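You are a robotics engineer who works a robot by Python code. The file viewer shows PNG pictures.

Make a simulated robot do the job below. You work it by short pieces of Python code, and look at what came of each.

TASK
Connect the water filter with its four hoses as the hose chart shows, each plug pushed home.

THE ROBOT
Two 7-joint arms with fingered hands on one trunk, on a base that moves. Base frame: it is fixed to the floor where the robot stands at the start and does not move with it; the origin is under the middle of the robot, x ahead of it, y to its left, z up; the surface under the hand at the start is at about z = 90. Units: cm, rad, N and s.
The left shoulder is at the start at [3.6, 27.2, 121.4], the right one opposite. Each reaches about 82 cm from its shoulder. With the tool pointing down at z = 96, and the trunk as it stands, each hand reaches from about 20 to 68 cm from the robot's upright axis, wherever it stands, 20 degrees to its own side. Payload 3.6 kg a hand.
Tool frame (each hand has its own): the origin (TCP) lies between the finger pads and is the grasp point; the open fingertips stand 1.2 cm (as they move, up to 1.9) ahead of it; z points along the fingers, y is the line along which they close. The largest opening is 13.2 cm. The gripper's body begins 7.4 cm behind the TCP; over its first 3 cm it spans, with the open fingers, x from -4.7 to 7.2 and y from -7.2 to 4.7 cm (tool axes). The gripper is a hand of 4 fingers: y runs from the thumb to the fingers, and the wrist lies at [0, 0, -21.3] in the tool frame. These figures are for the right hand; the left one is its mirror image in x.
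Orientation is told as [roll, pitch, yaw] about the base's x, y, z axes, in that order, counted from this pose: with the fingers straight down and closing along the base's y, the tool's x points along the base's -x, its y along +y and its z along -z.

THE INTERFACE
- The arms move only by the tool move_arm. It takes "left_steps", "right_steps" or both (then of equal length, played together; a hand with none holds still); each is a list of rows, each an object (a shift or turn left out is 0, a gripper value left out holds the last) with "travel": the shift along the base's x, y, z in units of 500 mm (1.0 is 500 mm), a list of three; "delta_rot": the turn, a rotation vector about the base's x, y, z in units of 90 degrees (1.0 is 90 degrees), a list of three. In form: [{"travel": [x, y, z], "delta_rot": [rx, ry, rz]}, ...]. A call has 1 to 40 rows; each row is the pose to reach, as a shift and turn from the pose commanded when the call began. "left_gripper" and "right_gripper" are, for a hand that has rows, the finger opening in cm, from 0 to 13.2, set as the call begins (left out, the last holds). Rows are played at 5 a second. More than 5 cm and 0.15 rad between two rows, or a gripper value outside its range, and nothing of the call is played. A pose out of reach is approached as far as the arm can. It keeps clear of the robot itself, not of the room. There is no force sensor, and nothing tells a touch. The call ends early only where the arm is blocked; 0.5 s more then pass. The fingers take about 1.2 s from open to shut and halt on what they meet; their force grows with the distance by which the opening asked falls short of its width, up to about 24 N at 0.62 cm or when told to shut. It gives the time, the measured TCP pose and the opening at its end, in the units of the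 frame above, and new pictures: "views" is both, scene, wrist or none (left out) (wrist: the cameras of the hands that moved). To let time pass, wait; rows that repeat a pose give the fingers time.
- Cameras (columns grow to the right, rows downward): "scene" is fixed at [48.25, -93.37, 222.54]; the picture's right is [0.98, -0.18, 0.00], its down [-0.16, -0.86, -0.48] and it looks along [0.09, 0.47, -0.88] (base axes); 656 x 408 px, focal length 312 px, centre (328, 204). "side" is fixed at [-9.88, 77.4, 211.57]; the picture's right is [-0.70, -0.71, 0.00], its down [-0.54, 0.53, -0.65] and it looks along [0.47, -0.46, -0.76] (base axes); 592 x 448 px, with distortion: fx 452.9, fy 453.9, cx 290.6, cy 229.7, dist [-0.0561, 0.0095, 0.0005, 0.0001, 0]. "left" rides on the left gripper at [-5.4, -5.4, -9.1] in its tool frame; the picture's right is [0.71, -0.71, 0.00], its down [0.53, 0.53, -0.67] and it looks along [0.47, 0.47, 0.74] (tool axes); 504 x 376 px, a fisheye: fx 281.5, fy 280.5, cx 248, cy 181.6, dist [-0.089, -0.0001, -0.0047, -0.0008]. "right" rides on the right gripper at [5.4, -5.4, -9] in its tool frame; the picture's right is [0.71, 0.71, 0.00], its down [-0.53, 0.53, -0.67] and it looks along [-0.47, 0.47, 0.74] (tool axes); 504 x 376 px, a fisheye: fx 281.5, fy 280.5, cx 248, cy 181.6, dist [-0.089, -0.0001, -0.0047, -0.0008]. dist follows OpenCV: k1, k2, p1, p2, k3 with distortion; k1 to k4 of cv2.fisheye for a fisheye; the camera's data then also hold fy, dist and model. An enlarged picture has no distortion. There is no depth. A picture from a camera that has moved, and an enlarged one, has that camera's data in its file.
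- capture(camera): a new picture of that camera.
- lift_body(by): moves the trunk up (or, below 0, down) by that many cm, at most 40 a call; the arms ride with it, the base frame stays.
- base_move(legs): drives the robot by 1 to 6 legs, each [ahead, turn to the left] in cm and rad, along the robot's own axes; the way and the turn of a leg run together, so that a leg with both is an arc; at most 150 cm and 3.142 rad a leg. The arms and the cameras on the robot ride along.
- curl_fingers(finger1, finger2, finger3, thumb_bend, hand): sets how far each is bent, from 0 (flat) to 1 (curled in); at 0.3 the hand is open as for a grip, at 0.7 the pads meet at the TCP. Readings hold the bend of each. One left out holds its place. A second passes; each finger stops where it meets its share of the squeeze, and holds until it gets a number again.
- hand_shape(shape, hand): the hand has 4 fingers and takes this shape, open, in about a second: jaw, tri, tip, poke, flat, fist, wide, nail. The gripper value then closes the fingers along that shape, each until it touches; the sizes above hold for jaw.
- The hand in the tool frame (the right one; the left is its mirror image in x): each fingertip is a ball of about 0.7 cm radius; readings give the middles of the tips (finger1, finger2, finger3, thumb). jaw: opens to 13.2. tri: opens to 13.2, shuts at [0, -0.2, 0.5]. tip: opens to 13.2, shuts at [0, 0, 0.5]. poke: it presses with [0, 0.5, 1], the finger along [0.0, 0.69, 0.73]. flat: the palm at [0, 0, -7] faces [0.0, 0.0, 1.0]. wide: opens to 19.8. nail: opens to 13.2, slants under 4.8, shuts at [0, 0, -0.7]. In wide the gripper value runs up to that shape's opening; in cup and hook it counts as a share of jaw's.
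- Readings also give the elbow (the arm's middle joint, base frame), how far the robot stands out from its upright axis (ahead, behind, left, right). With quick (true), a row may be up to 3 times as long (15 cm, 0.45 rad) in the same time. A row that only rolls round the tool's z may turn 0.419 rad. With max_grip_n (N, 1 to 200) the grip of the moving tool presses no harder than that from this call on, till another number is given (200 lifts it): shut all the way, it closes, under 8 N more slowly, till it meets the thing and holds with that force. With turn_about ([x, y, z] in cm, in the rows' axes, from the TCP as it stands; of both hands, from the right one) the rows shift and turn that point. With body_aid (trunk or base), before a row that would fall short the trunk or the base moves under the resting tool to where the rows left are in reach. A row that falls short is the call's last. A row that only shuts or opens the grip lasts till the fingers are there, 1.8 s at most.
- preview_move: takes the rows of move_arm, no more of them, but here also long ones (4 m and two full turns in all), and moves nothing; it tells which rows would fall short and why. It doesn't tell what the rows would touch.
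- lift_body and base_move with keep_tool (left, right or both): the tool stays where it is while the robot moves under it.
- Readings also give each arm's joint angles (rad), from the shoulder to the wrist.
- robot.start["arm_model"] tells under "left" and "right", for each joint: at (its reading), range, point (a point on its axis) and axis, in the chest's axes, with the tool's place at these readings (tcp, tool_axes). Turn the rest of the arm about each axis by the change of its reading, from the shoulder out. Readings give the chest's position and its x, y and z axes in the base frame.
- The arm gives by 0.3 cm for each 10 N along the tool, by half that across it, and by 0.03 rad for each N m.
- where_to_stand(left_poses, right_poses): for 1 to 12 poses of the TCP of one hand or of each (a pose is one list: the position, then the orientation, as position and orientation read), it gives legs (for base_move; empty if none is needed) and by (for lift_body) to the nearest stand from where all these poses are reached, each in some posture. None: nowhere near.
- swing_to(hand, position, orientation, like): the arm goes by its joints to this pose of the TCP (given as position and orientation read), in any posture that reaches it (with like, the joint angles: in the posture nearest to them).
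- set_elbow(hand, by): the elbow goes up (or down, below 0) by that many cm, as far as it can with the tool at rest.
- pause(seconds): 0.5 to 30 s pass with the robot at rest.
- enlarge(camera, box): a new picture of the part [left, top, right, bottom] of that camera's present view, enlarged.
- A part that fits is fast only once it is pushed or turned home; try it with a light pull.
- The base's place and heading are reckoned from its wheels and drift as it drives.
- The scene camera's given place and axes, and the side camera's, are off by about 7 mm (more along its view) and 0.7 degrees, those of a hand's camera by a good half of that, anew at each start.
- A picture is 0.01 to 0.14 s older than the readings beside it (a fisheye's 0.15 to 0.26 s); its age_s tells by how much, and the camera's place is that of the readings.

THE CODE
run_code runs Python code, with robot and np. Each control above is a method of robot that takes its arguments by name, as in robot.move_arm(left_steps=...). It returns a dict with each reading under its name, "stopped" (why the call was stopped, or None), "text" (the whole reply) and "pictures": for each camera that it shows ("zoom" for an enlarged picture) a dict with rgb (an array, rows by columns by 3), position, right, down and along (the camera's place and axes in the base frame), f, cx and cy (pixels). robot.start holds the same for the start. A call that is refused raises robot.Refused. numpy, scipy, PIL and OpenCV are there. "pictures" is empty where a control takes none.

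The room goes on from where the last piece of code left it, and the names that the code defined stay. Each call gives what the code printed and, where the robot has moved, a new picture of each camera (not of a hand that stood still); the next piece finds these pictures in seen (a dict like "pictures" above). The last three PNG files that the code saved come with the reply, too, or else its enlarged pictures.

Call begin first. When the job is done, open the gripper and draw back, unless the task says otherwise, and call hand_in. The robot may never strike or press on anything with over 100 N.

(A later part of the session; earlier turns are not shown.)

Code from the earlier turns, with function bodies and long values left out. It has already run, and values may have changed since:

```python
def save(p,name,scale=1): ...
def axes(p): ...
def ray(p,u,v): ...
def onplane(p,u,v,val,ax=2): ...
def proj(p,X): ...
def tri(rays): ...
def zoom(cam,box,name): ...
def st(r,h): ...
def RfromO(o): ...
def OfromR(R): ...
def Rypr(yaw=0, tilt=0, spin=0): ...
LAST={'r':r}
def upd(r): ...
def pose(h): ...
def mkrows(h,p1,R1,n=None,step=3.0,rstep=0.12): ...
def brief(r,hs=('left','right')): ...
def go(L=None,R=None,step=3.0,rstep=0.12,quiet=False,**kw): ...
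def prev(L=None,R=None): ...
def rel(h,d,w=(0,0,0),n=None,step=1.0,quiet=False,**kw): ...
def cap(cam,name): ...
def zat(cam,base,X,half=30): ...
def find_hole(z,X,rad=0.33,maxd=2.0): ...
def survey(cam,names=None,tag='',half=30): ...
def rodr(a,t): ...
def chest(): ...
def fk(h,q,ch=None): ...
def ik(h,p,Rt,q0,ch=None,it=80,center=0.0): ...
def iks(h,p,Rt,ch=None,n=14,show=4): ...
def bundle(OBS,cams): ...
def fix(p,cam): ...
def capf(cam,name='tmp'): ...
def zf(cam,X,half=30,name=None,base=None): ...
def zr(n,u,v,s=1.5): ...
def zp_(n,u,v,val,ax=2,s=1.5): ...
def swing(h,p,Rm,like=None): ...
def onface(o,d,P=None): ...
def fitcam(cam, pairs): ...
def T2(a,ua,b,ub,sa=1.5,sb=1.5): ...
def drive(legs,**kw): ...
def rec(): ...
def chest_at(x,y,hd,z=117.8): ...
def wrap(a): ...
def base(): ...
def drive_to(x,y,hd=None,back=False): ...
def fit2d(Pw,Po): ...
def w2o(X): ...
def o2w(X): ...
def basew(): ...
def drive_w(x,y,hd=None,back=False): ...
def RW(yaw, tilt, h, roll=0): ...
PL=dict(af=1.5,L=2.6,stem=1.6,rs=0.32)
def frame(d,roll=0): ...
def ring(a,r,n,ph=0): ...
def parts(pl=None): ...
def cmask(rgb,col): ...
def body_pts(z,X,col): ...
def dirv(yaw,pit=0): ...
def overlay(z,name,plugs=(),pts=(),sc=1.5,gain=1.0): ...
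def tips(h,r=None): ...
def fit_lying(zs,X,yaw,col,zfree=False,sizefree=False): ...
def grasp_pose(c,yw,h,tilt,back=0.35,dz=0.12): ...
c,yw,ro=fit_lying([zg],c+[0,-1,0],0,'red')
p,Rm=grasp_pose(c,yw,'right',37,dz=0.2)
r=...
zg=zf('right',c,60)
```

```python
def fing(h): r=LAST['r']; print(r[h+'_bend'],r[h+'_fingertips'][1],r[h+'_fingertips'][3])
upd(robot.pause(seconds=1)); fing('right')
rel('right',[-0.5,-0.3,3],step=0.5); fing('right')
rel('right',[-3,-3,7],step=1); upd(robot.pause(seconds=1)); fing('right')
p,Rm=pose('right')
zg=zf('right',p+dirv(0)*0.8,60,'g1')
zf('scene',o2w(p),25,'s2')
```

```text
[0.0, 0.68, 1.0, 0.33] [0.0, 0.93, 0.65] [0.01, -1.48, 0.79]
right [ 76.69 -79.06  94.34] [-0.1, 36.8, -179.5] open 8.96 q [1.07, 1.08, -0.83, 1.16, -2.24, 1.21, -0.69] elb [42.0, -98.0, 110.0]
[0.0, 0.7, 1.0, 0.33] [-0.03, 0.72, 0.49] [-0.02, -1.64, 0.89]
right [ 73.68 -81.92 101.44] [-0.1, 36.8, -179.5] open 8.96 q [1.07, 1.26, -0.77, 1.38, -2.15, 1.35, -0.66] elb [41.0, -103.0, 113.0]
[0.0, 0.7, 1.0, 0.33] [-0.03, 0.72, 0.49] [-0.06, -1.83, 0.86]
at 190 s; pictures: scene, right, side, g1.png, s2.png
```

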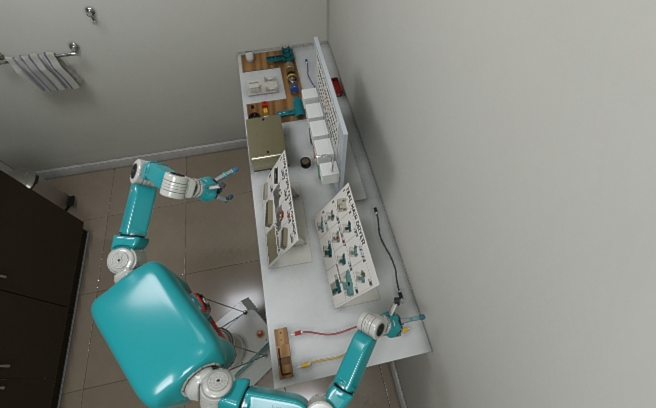

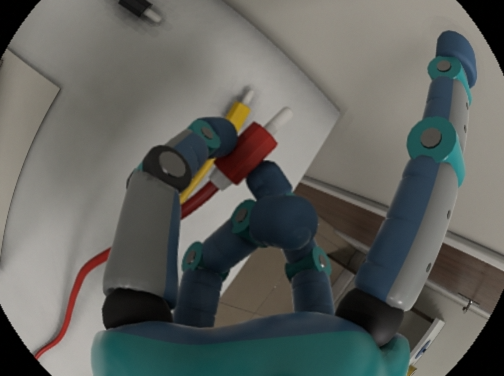

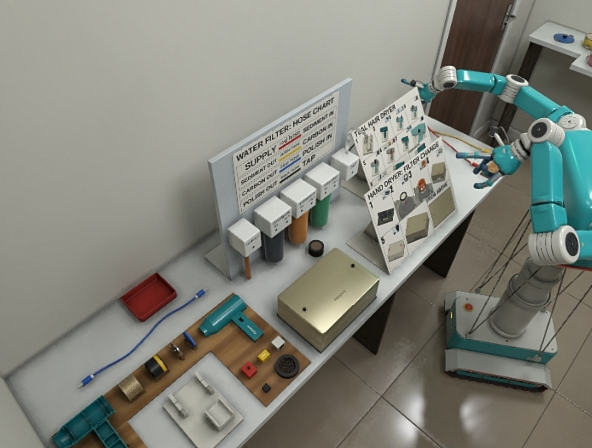

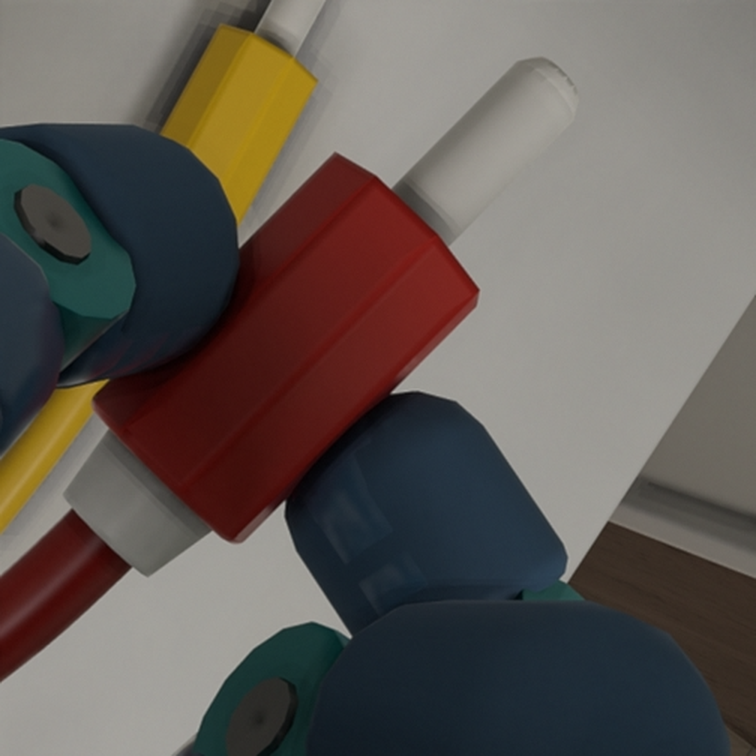

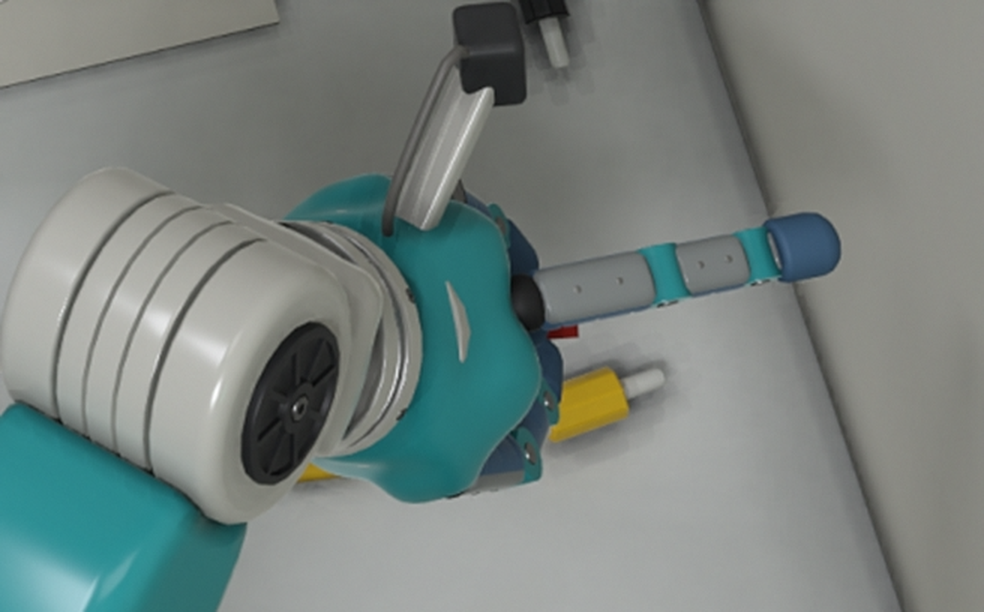

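```python
rel('right',[0.5,3,-8],step=1)
def fing(h,t=''): r=LAST['r']; print(t,r[h+'_bend'],r[h+'_fingertips'][1],r[h+'_fingertips'][3],'f3',r[h+'_fingertips'][2],'open',r[h+'_opening'])
for b in (0.62,0.66,0.7,0.75,0.85):
    upd(robot.curl_fingers(finger2=b,thumb_bend=b,hand='left')); fing('left',b)
upd(robot.pause(seconds=1)); fing('left')
zf('left',pose('left')[0],90,'g1')
upd(robot.curl_fingers(finger2=0.55,thumb_bend=0.55,hand='left'))
upd(robot.hand_shape(shape='tip',hand='left')); upd(robot.pause(seconds=1))
for g in (3,1.5,0.7,0):
    upd(robot.move_arm(left_steps=[{}]*3,left_gripper=g)); fing('left',g)
zf('left',pose('left')[0],90,'g2')
for i in range(3):
    upd(robot.curl_fingers(finger3=1.0,hand='left')); fing('left','rear curl')
zf('left',pose('left')[0],90,'g3')
```

```text
right [ 74.35 -79.02  93.28] [-0.1, 36.8, -179.5] open 8.96 q [1.01, 1.13, -0.83, 1.31, -2.26, 1.24, -0.58] elb [42.0, -100.0, 109.0]
0.62 [0.0, 0.62, 1.0, 0.62] [0.02, 2.02, 0.53] [0.0, -1.95, 0.56] f3 [-1.71, -0.04, -3.89] open 8.65
0.66 [0.0, 0.66, 1.0, 0.7] [-0.05, 1.26, 0.54] [0.02, -1.06, 0.24] f3 [-1.71, -0.04, -3.89] open 8.44
0.7 [0.0, 0.69, 1.0, 0.72] [-0.04, 0.79, 0.61] [0.0, -0.34, 0.32] f3 [-1.71, -0.04, -3.89] open 8.45
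0.75 [0.0, 0.7, 1.0, 0.73] [0.05, 0.71, 0.39] [0.02, -0.08, 0.05] f3 [-1.71, -0.04, -3.89] open 8.39
0.85 [0.0, 0.69, 1.0, 0.76] [-0.01, 0.92, 0.51] [0.03, 0.19, -0.03] f3 [-1.71, -0.04, -3.89] open 8.37
 [0.0, 0.69, 1.0, 0.76] [-0.01, 0.92, 0.51] [0.03, 0.19, -0.03] f3 [-1.71, -0.04, -3.89] open 8.37
3 [0.06, 0.61, 0.08, 0.6] [0.06, 2.2, 0.51] [-0.11, -2.19, 0.54] f3 [9.35, 0.05, -0.62] open 3.15
1.5 [0.06, 0.66, 0.08, 0.66] [0.02, 1.39, 0.5] [0.05, -1.41, 0.6] f3 [9.27, -0.02, -0.64] open 1.46
0.7 [0.06, 0.68, 0.07, 0.68] [-0.01, 0.94, 0.49] [0.02, -1.07, 0.49] f3 [9.37, 0.05, -0.72] open 0.57
0 [0.16, 0.71, 0.17, 0.7] [0.04, 0.39, 0.44] [0.0, -0.24, 0.39] f3 [8.58, -0.05, -0.05] open 0.0
rear curl [0.17, 0.71, 0.47, 0.7] [0.04, 0.39, 0.44] [0.0, -0.24, 0.39] f3 [4.04, 0.03, 1.23] open 6.97
rear curl [0.17, 0.71, 0.7, 0.7] [0.02, 0.53, 0.47] [-0.03, -0.2, 0.42] f3 [0.9, -0.02, 0.27] open 6.97
rear curl [0.17, 0.71, 0.7, 0.7] [0.02, 0.53, 0.47] [-0.03, -0.2, 0.42] f3 [0.9, -0.02, 0.27] open 6.97
at 216 s; pictures: scene, right, left, side, g1.png, g2.png, g3.png
```

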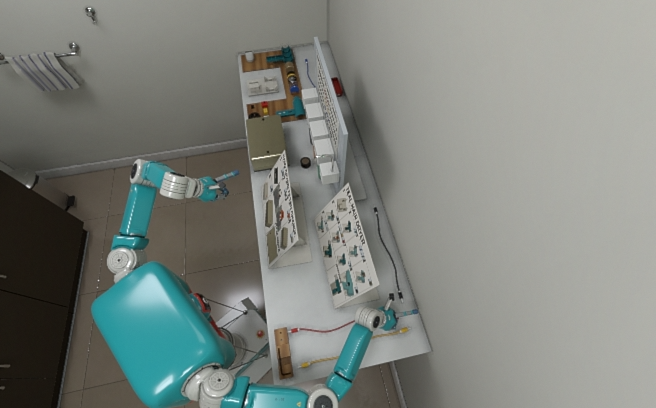

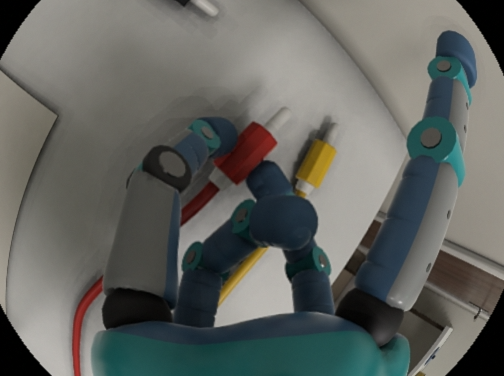

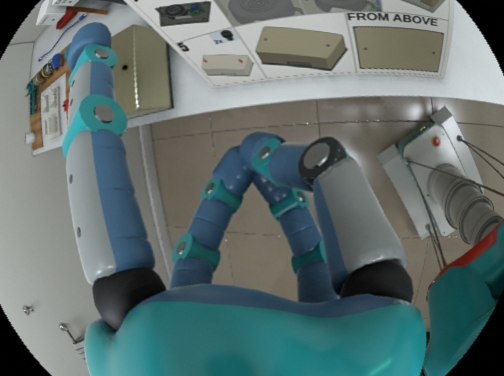

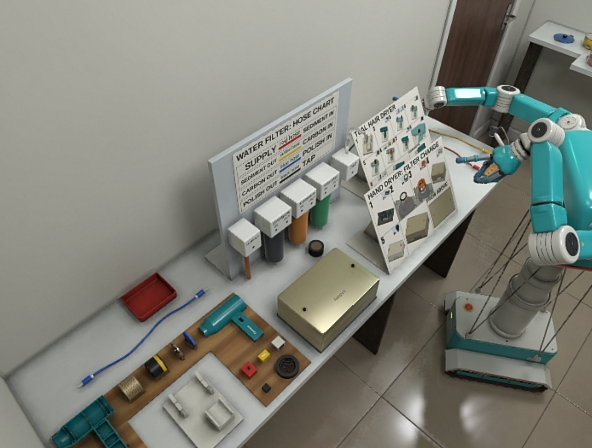

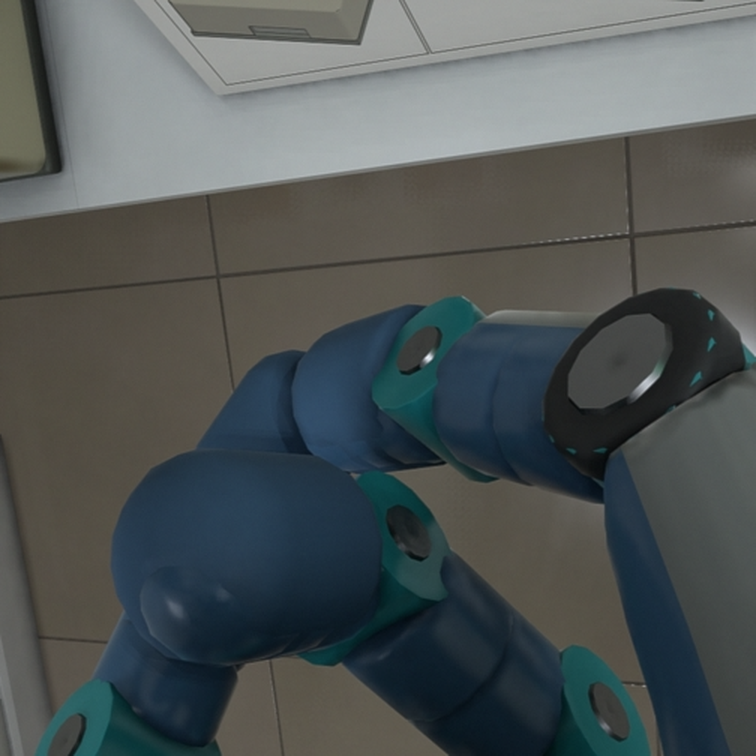

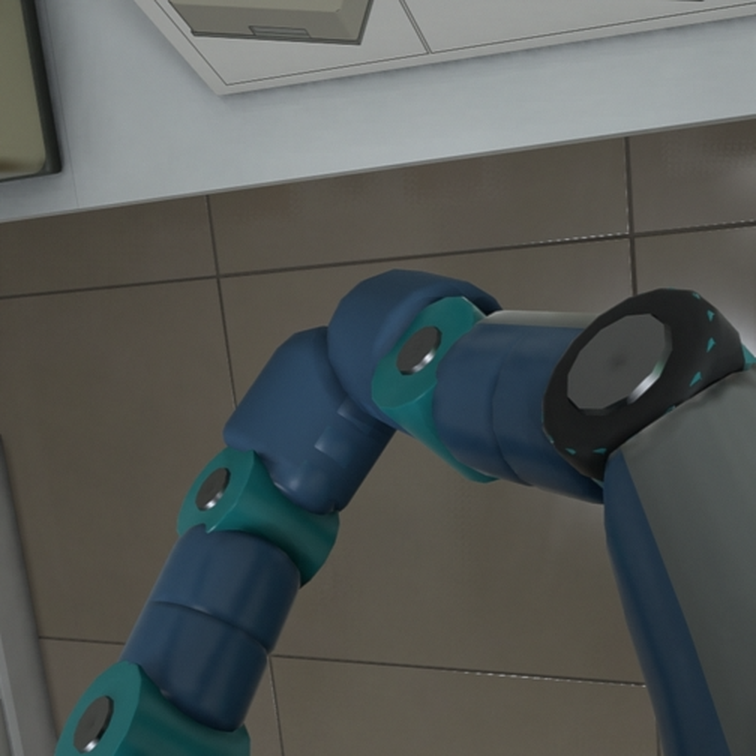

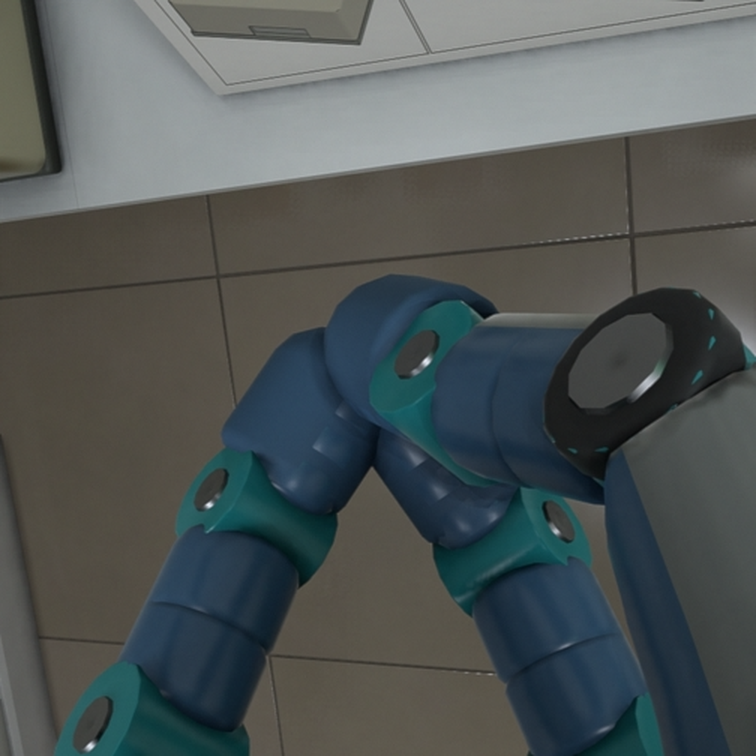

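```python
rel('right',[0,0,-1.5],step=0.5)
upd(robot.curl_fingers(finger2=0.58,thumb_bend=0.58,hand='right')); fing('right')
upd(robot.pause(seconds=0.5)); fing('right')
p,Rm=pose('right'); zg=zf('right',p+[0.6,0,-0.9],60)
c,yw,ro=fit_lying([zg],[p[0]+0.6,p[1]+0.3,90.8],0,'red')
overlay(zg,'o1',[(c,frame(dirv(yw),ro))],gain=1.3)
# left hand: try taking the pinch with a gripper value while the rear finger stays inside
upd(robot.curl_fingers(finger2=0.55,thumb_bend=0.55,hand='left'))
for i in range(2): upd(robot.curl_fingers(finger1=0,finger3=1.0,hand='left'))
upd(robot.curl_fingers(finger2=0.63,thumb_bend=0.63,hand='left')); fing('left','pre')
t0=LAST['r']['clock']
upd(robot.move_arm(left_steps=[{'travel':[0,0,0.0005]}],left_gripper=0)); fing('left',LAST['r']['clock']-t0)
upd(robot.curl_fingers(finger3=1.0,hand='left')); fing('left','rear curl')
upd(robot.pause(seconds=1)); fing('left')
```

```text
right [ 74.28 -78.84  91.71] [-0.1, 36.7, -179.5] open 8.96 q [0.99, 1.12, -0.84, 1.3, -2.27, 1.21, -0.57] elb [41.0, -100.0, 109.0]
 [0.0, 0.58, 1.0, 0.6] [0.01, 2.69, 0.55] [-0.05, -2.98, 0.89] f3 [1.76, -0.01, -3.93] open 9.22
 [0.0, 0.57, 1.0, 0.6] [-0.04, 2.77, 0.49] [-0.05, -2.98, 0.89] f3 [1.76, -0.01, -3.93] open 9.22
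plug [ 75.37 -78.45  90.8 ] yaw -4.2 roll 22.0 af 1.47 L 2.58 rms 0.020
pre [0.0, 0.63, 1.0, 0.64] [-0.11, 1.9, 0.52] [0.01, -1.75, 0.47] f3 [-1.68, -0.01, -3.9] open 8.89
0.6999999999999886 [0.04, 0.67, 0.11, 0.75] [-0.05, 1.17, 0.56] [-0.03, -0.27, 0.6] f3 [9.1, 0.04, -0.62] open 0.01
rear curl [0.04, 0.69, 0.44, 0.7] [0.07, 0.73, 0.59] [-0.03, -0.3, 0.59] f3 [4.8, 0.02, 1.14] open 8.28
 [0.04, 0.69, 0.71, 0.7] [0.07, 0.73, 0.59] [-0.03, -0.3, 0.59] f3 [0.8, -0.04, 0.22] open 8.28
at 226 s; pictures: scene, right, left, side, o1.png
```

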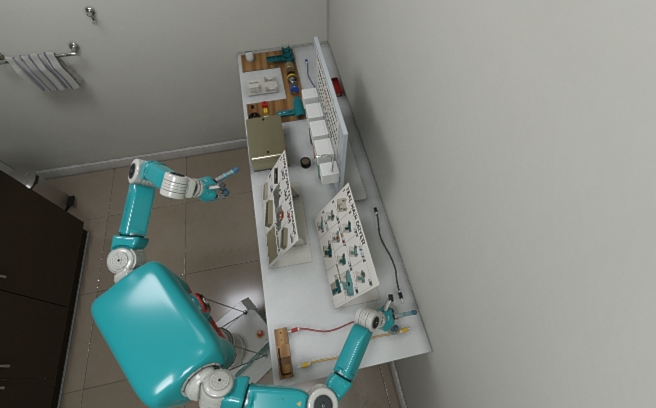

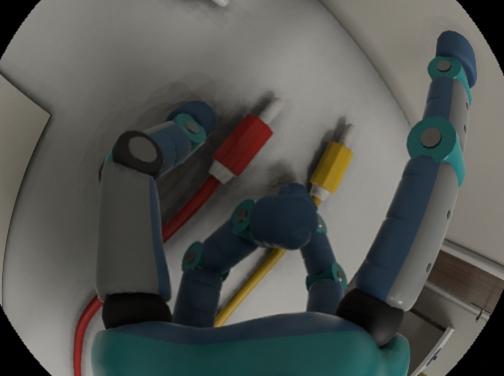

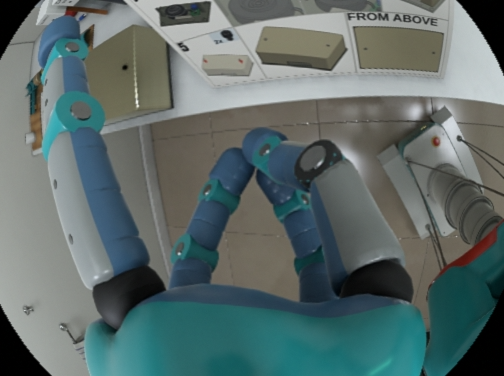

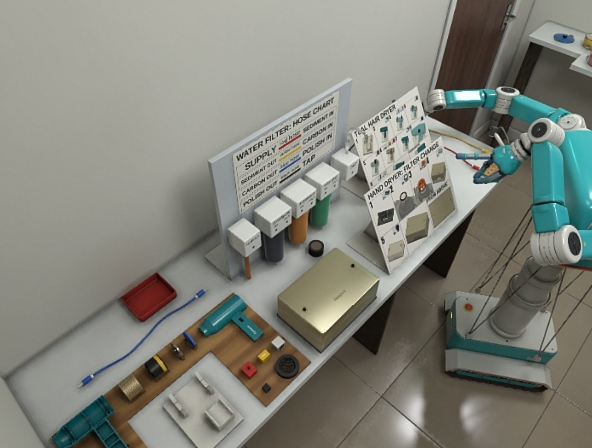

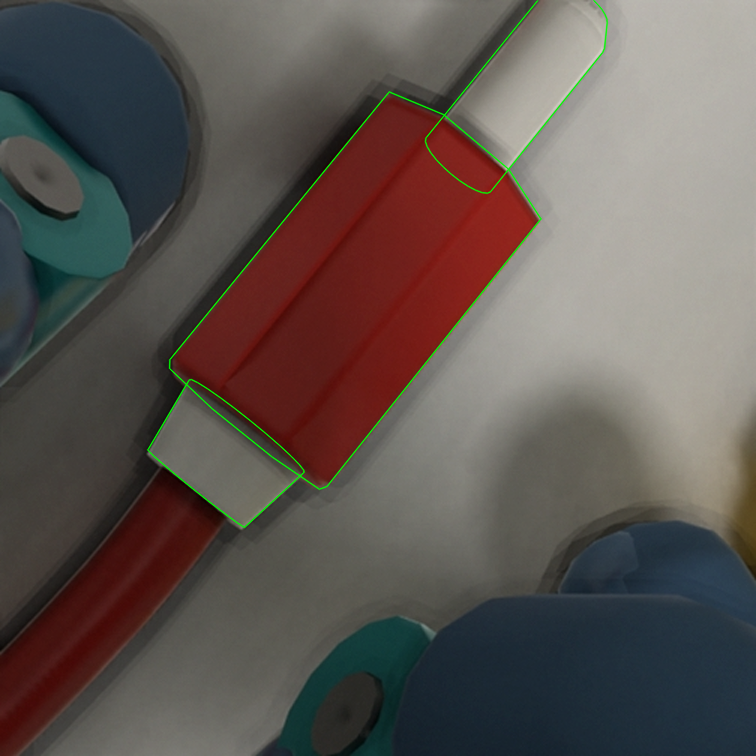

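```python
upd(robot.curl_fingers(finger2=0.55,thumb_bend=0.55,hand='left'))
p,Rm=grasp_pose(c,yw,'right',37,back=0.2,dz=0.15)
go(R=(p+[0,0,0.4],Rm),step=0.4)
upd(robot.curl_fingers(finger2=0.635,thumb_bend=0.62,hand='right')); fing('right')
go(R=(p,Rm),step=0.3); print('want',p,tips('right')[[1,3]])
upd(robot.curl_fingers(finger2=0.85,thumb_bend=0.85,hand='right')); fing('right'); print(pose('right')[0])
zf('right',c,60,'g1')
rel('right',[0,0,3],step=0.5); fing('right')
rel('right',[-3,-2,7],step=1); upd(robot.pause(seconds=1)); fing('right')
p,Rm=pose('right')
zg=zf('right',p+dirv(0)*0.8,60,'g2')
```

```text
right [ 74.96 -78.3   91.77] [0.1, 37.1, 175.7] open 9.22 q [1.03, 1.06, -0.86, 1.24, -2.33, 1.25, -0.5] elb [42.0, -99.0, 109.0]
 [0.0, 0.63, 1.0, 0.61] [-0.15, 1.83, 0.56] [0.04, -1.99, 0.46] f3 [1.76, -0.01, -3.93] open 8.91
right [ 74.94 -78.51  91.34] [0.1, 37.1, 175.7] open 8.91 q [1.02, 1.06, -0.86, 1.24, -2.33, 1.24, -0.5] elb [42.0, -98.0, 108.0]
want [ 74.9  -78.41  91.31] [[ 75.05 -80.26  90.99]
 [ 75.4  -76.55  91.  ]]
 [0.0, 0.7, 1.0, 0.85] [-0.02, 0.98, 0.31] [-0.05, 1.33, -1.53] f3 [1.76, -0.01, -3.93] open 8.63
[ 74.81 -78.56  91.27]
right [ 74.75 -78.63  94.32] [0.1, 37.1, 175.7] open 8.65 q [1.06, 1.09, -0.84, 1.26, -2.3, 1.3, -0.52] elb [42.0, -99.0, 110.0]
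 [0.0, 0.7, 1.0, 0.85] [-0.02, 0.98, 0.31] [-0.05, 1.4, -1.59] f3 [1.83, 0.0, -4.06] open 8.65
right [ 71.72 -80.58 101.38] [0.1, 37.1, 175.8] open 8.65 q [1.08, 1.23, -0.76, 1.47, -2.22, 1.46, -0.51] elb [41.0, -102.0, 113.0]
 [0.0, 0.69, 1.0, 0.86] [-0.02, 0.98, 0.31] [0.01, 1.38, -1.78] f3 [1.83, 0.0, -4.06] open 8.65
at 236 s; pictures: scene, right, left, side, g1.png, g2.png
```

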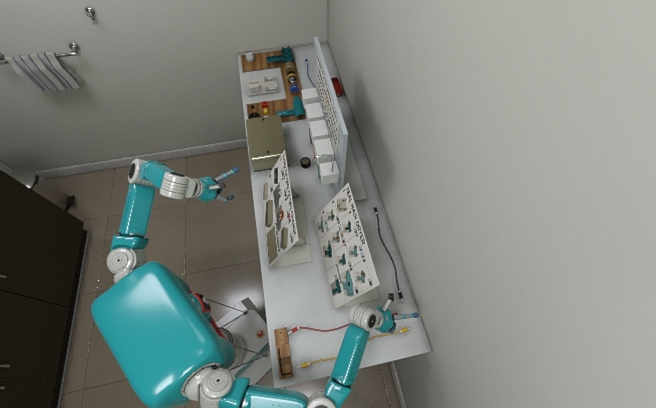

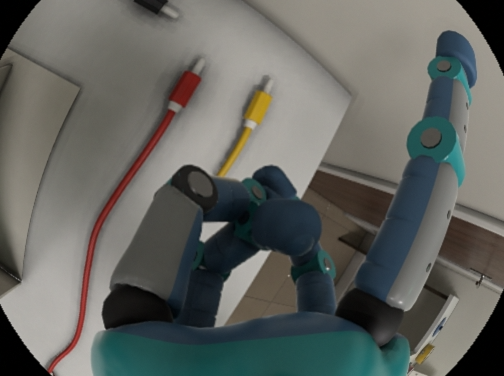

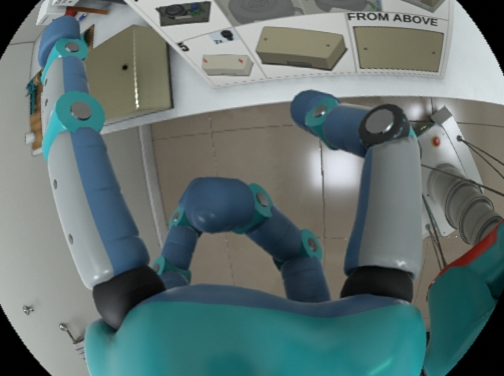

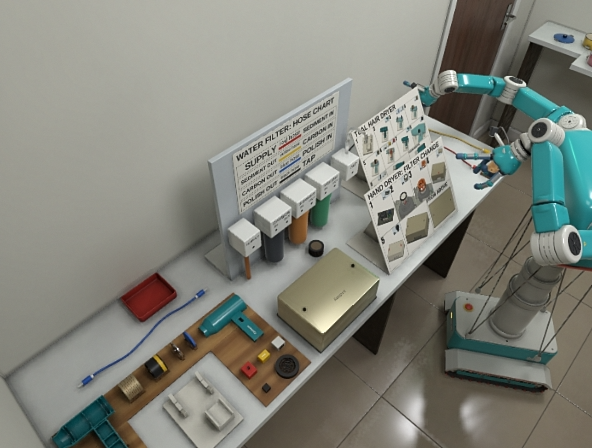

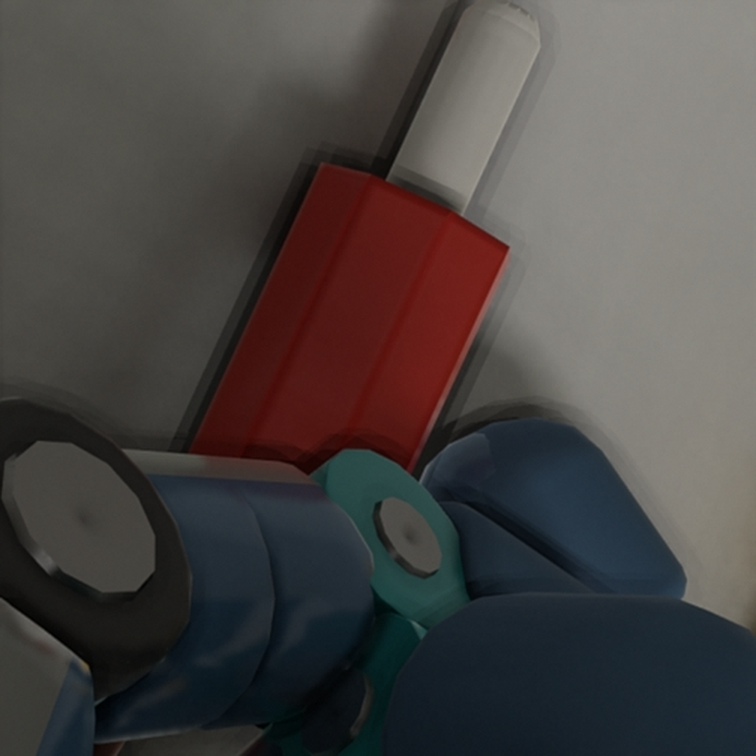

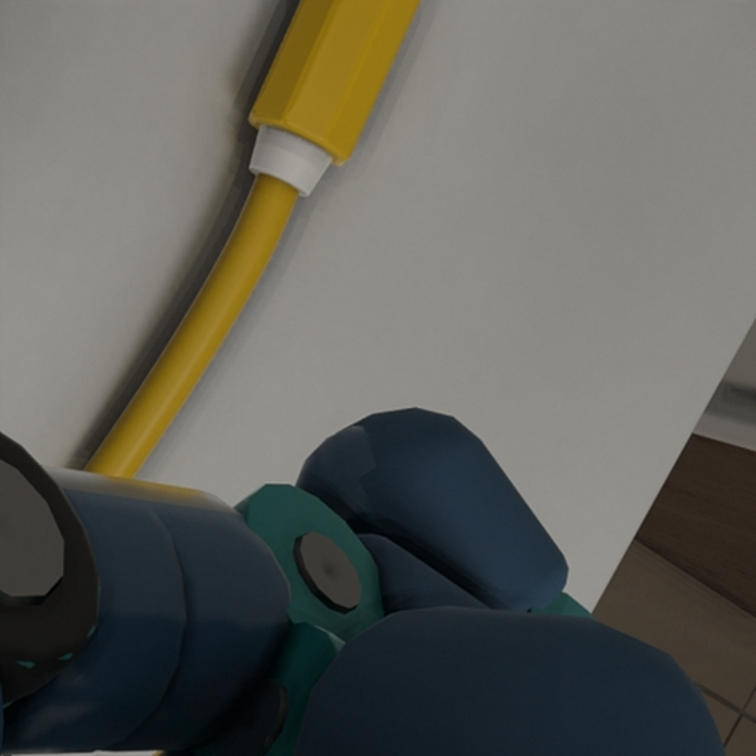

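```python
upd(robot.curl_fingers(finger2=0.5,thumb_bend=0.5,hand='right'))
go(R=(pose('right')[0]+[-3,-2,4],None))
upd(robot.hand_shape(shape='jaw',hand='right')); upd(robot.hand_shape(shape='jaw',hand='left'))
upd(robot.move_arm(left_steps=[{}]*2,right_steps=[{}]*2,left_gripper=5,right_gripper=5)); st(LAST['r'],'right')
SPIN={'right':135,'left':45}
def RG(d,up,t,h):
    # diagonal four-finger grip: d = nose direction of the plug, up = side the hand is on, t = tilt toward the nose
    d=np.array(d,float); d/=np.linalg.norm(d); u=np.array(up,float); u=u-d*(u@d); u/=np.linalg.norm(u)
    return np.array([d,np.cross(u,d),u]).T@Rypr(0,t,SPIN[h])
q=LAST['r']['right_joint angles']
for t in (0,5,10):
    print(t,ik('right',[75.5,-78,91.2],RG(dirv(0),[0,0,1],t,'right'),q)[:3])
upd(robot.pause(seconds=0.5))
zg=zf('right',[75.5,-78,90.8],40,'g1')
zf('scene',[38,-80,91],30,'s2')
```

```text
right [ 68.77 -82.49 105.36] [0.1, 37.2, 175.8] open 9.47 q [1.07, 1.35, -0.71, 1.61, -2.14, 1.54, -0.48] elb [40.0, -105.0, 115.0]
right pos [ 68.74 -82.5  105.35] ori [0.003, 0.647, 3.068] open 5.03 bend [0.55, 0.55, 0.55, 0.55] stopped None
   tips [[3.16, -0.06, 0.5], [0.0, 3.06, 0.42], [-3.07, 0.04, 0.56], [0.09, -3.25, 0.55]]
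0 (array([ 1.45,  0.68, -0.85,  0.05, -2.02,  1.55, -0.56]), np.float64(4.803336904725561), np.float64(3.977801046883833e-09))
5 (array([ 1.44,  0.67, -0.84,  0.05, -2.02,  1.46, -0.55]), np.float64(2.9391857531476977), np.float64(5.502973091098262e-09))
10 (array([ 1.43,  0.67, -0.89,  0.08, -1.96,  1.38, -0.53]), np.float64(1.003915405022725), np.float64(0.02403219491827298))
at 243 s; pictures: scene, right, left, side, g1.png, s2.png
```

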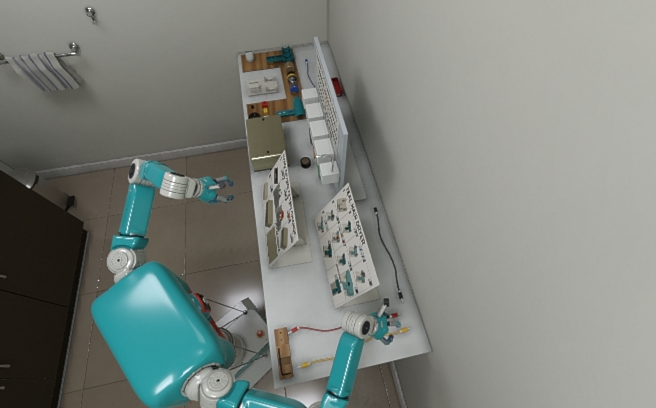

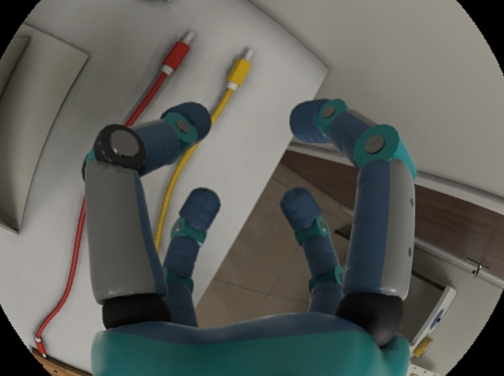

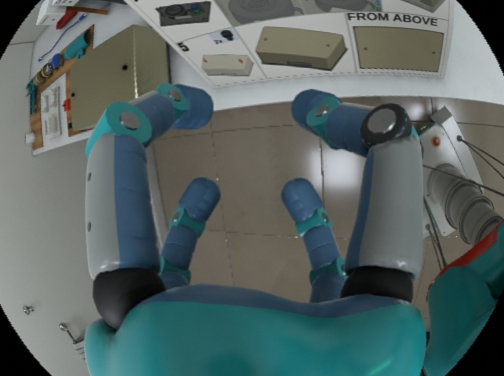

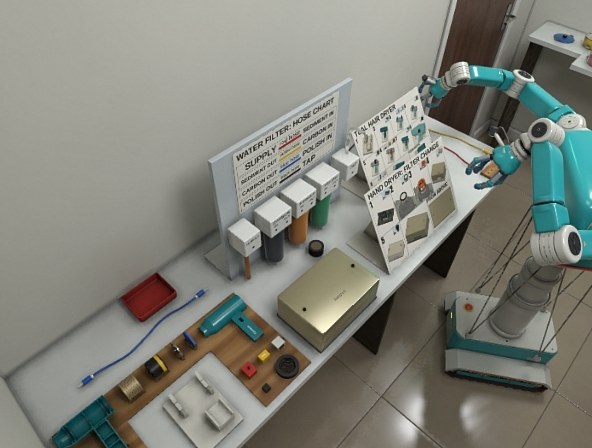

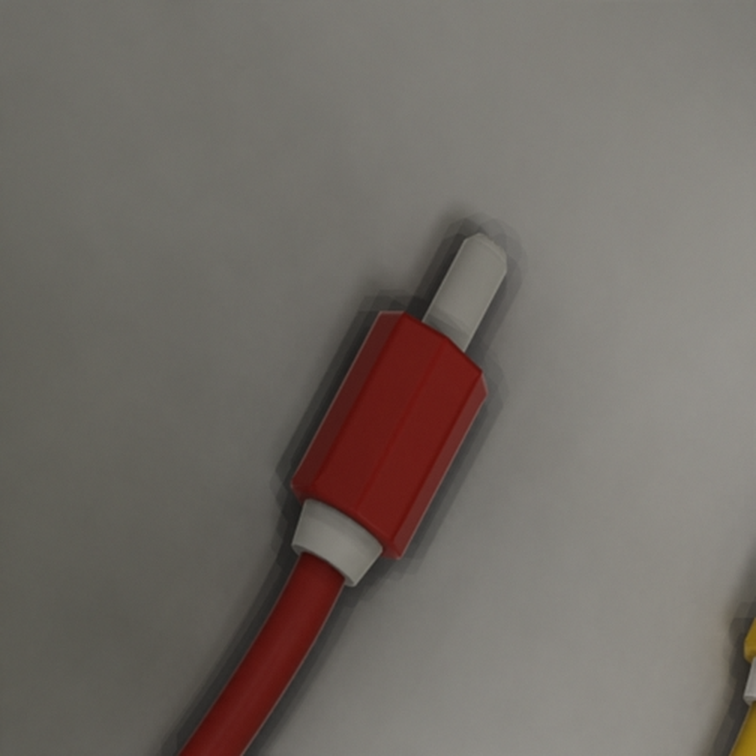

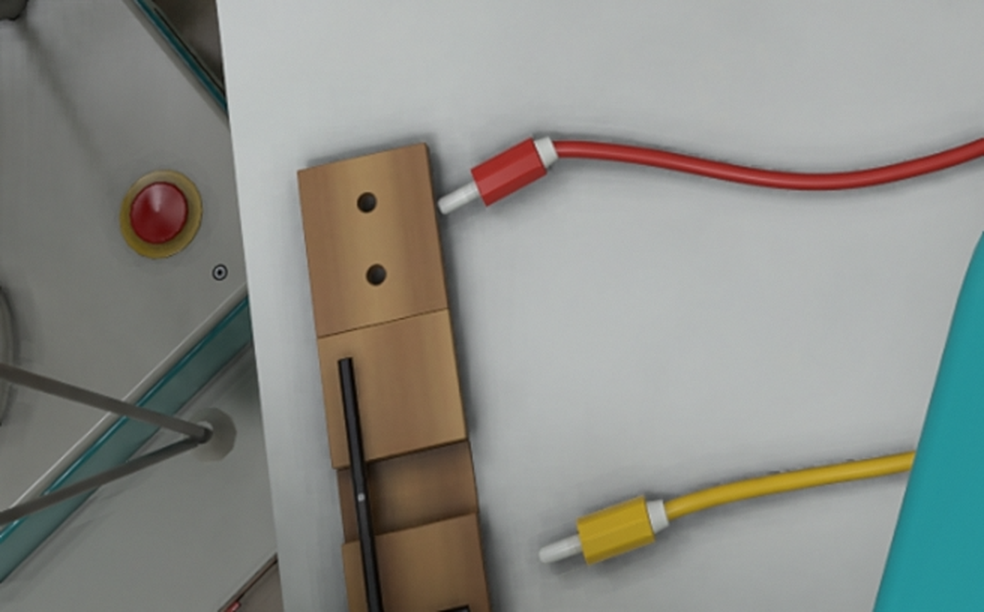

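```python
c,yw,ro=fit_lying([zg],[75.5,-78,90.8],8,'red')
go(R=([63,-87,106],RG(dirv(yw),[0,0,1],15,'right')))
drive([[8,0]]); print(basew())
go(R=(c+[-1,-1,6],RG(dirv(yw),[0,0,1],3,'right'))); upd(robot.pause(seconds=0.5))
zg=zf('right',c,40); c,yw,ro=fit_lying([zg],c,yw,'red'); overlay(zg,'o1',[(c,frame(dirv(yw),ro))],gain=1.3)
```

```text
plug [ 75.3  -77.55  90.8 ] yaw 3.3 roll 9.5 af 1.47 L 2.58 rms 0.035
right [ 63.01 -87.13 105.97] [-11.0, 10.5, 137.5] open 5.03 q [1.01, 1.42, -0.54, 1.53, -1.75, 1.77, 0.02] elb [39.0, -107.0, 116.0]
base [-0.71, -66.51, 0.58] None out [56.1, 25.6, 51.9, 62.3]
[  2.47 -66.31  34.51]
right [ 74.24 -78.38  96.76] [-1.9, 1.9, 138.4] open 5.03 q [1.15, 1.1, -0.71, 1.01, -1.85, 1.76, -0.18] elb [50.0, -94.0, 112.0]
plug [ 75.34 -77.45  90.8 ] yaw 3.1 roll 23.4 af 1.47 L 2.58 rms 0.027
at 248 s; pictures: scene, right, left, side, o1.png
```

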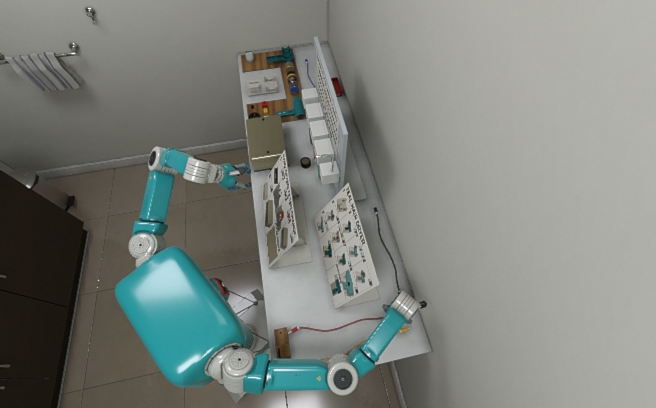

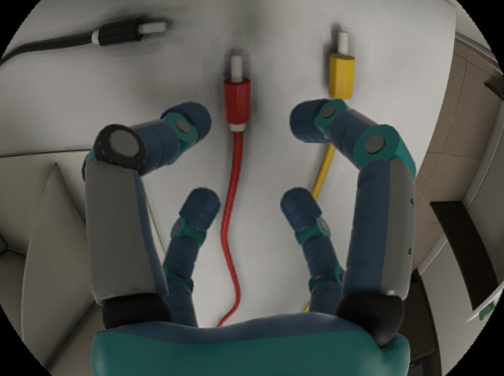

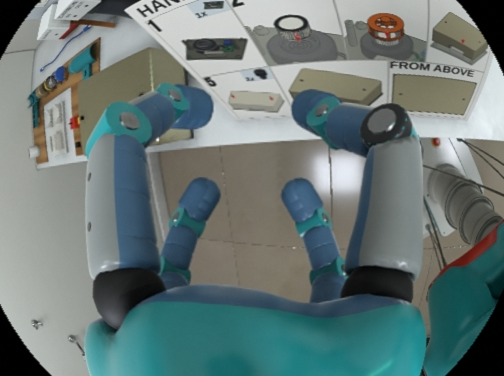

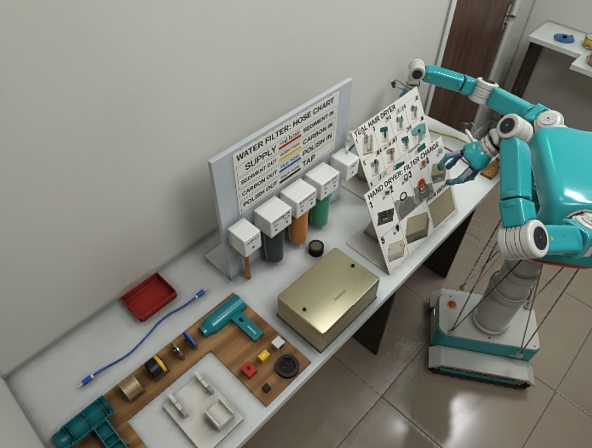

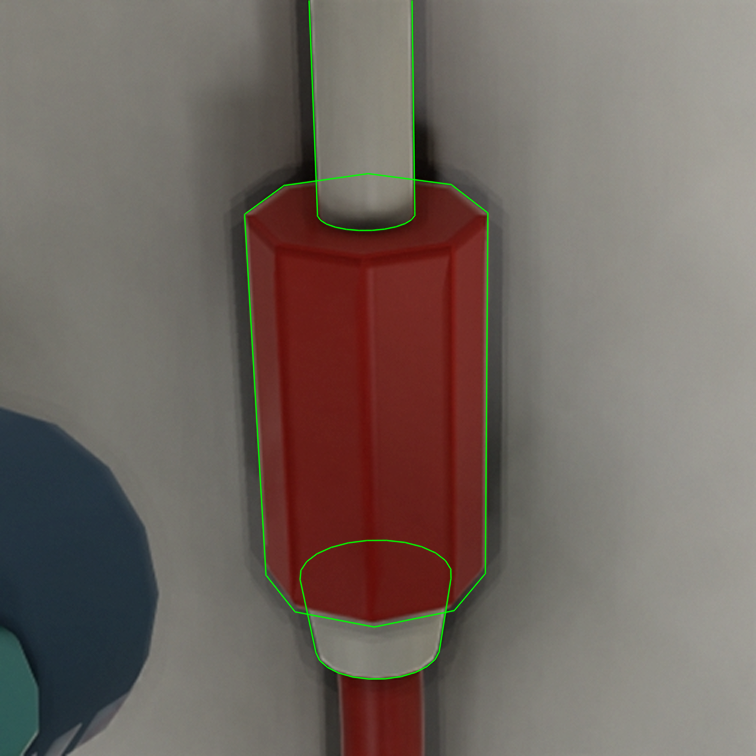

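```python
def f4(h,t=''): r=LAST['r']; print(t,'open',r[h+'_opening'],r[h+'_bend'],r[h+'_fingertips'])
Rm=RG(dirv(yw),[0,0,1],0,'right'); p=c+[0,0,0.08]-0.5*Rm[:,2]
go(R=(p+[0,0,1.5],Rm),step=1.2,right_gripper=4.2)
go(R=(p,Rm),step=0.5); print(p,tips('right'))
upd(robot.move_arm(right_steps=[{}]*3,right_gripper=0)); f4('right'); print(pose('right')[0])
zf('right',c,60,'g1')
rel('right',[0,0,3],step=0.5); f4('right')
rel('right',[-1,-2,9],step=1); upd(robot.pause(seconds=1)); f4('right')
zf('right',pose('right')[0]+[0.5,0,-0.5],60,'g2')
```

```text
right [ 75.29 -77.53  92.89] [0.1, 0.1, 138.2] open 4.21 q [1.17, 1.0, -0.75, 0.81, -1.87, 1.7, -0.28] elb [50.0, -91.0, 111.0]
right [ 75.42 -77.42  91.31] [0.1, 0.2, 138.2] open 4.2 q [1.16, 0.98, -0.76, 0.79, -1.88, 1.67, -0.28] elb [49.0, -90.0, 111.0]
[ 75.34 -77.45  91.38] [[ 77.5  -79.27  90.81]
 [ 73.58 -79.44  90.82]
 [ 73.34 -75.58  90.76]
 [ 77.2  -75.43  90.8 ]]
 open 1.79 [0.73, 0.72, 0.72, 0.67] [[0.46, 0.03, -0.12], [0.02, 0.66, 0.03], [-0.69, 0.0, -0.17], [0.0, -0.56, 0.01]]
[ 75.58 -77.38  91.21]
right [ 75.65 -77.64  94.19] [0.1, 0.1, 138.2] open 0.0 q [1.21, 1.0, -0.76, 0.79, -1.87, 1.73, -0.29] elb [50.0, -90.0, 112.0]
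 open 0.0 [0.7, 0.72, 0.71, 0.7] [[0.55, -0.04, 0.44], [0.01, 0.38, 0.45], [-0.52, 0.02, 0.46], [-0.02, -0.51, 0.48]]
right [ 74.57 -79.41 103.22] [0.1, 0.1, 138.2] open 0.0 q [1.32, 1.1, -0.75, 0.84, -1.83, 1.89, -0.28] elb [50.0, -92.0, 117.0]
 open 0.0 [0.7, 0.72, 0.71, 0.7] [[0.55, -0.04, 0.44], [0.01, 0.38, 0.45], [-0.52, 0.02, 0.46], [-0.02, -0.51, 0.48]]
at 258 s; pictures: scene, right, side, g1.png, g2.png
```

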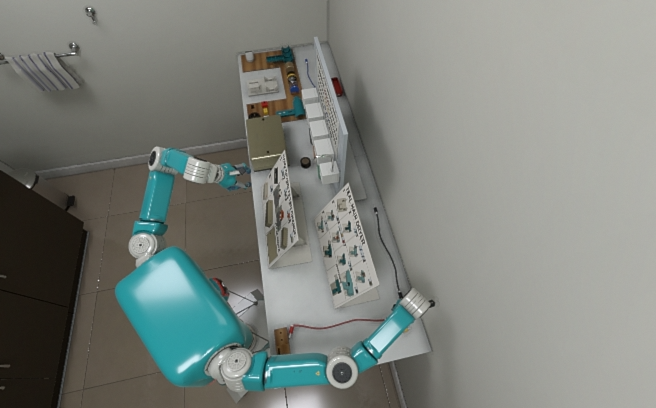

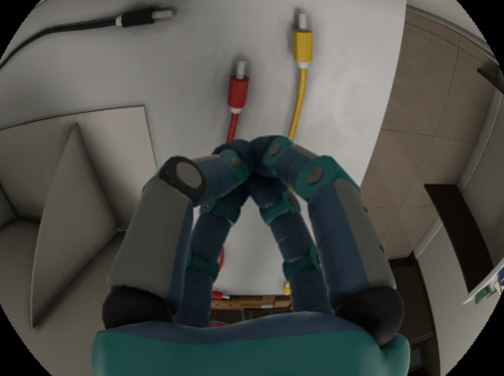

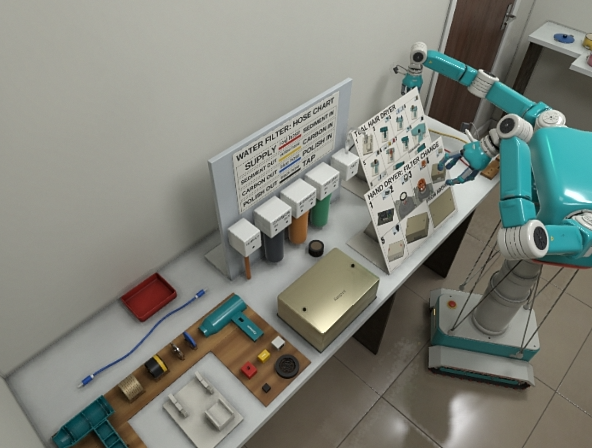

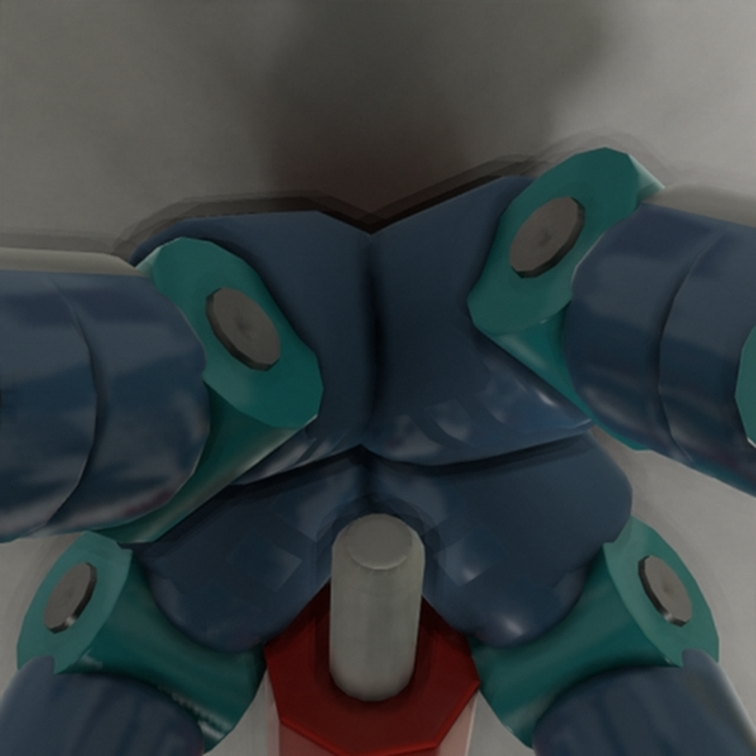

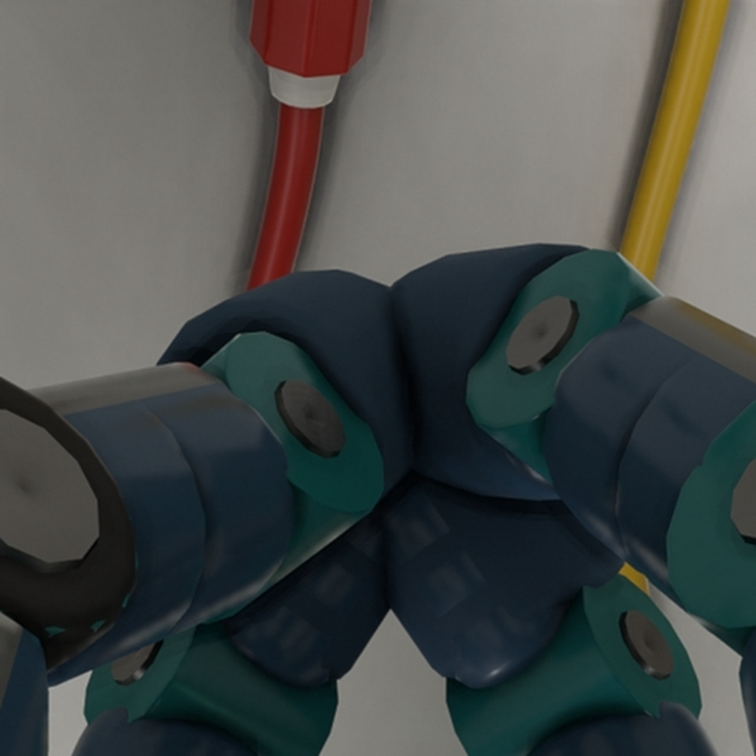

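```python
upd(robot.move_arm(right_steps=[{}]*2,right_gripper=9))
def RP(yaw,t,roll=0,pit=0):
    # side-finger pinch, thumb to the front
    return frame(dirv(yaw,pit),np.radians(roll))@Rypr(0,t,90)
go(R=([70,-80,101],RP(3,25)))
for i in range(2): upd(robot.curl_fingers(finger2=1.0,thumb_bend=0.3,hand='right'))
upd(robot.curl_fingers(finger1=0.57,finger3=0.57,hand='right')); f4('right')
go(R=([72,-78,96],RP(3,37))); upd(robot.pause(seconds=0.5))
zg=zf('right',[73.5,-77.5,90.8],50,'g1')
```

```text
right [ 70.09 -79.96 101.02] [-25.3, -0.4, 93.0] open 8.97 q [0.87, 1.42, -0.57, 1.73, -1.92, 1.54, 0.99] elb [45.0, -104.0, 114.0]
 open 6.61 [0.55, 1.0, 0.55, 0.31] [[3.13, 0.0, 0.54], [0.0, -1.64, -3.85], [-3.15, -0.02, 0.49], [0.01, -7.45, 0.36]]
right [ 71.82 -77.79  95.94] [-37.0, 0.2, 92.9] open 6.6 q [0.77, 1.35, -0.64, 1.81, -2.24, 1.36, 1.15] elb [45.0, -104.0, 111.0]
at 266 s; pictures: scene, right, side, g1.png
```

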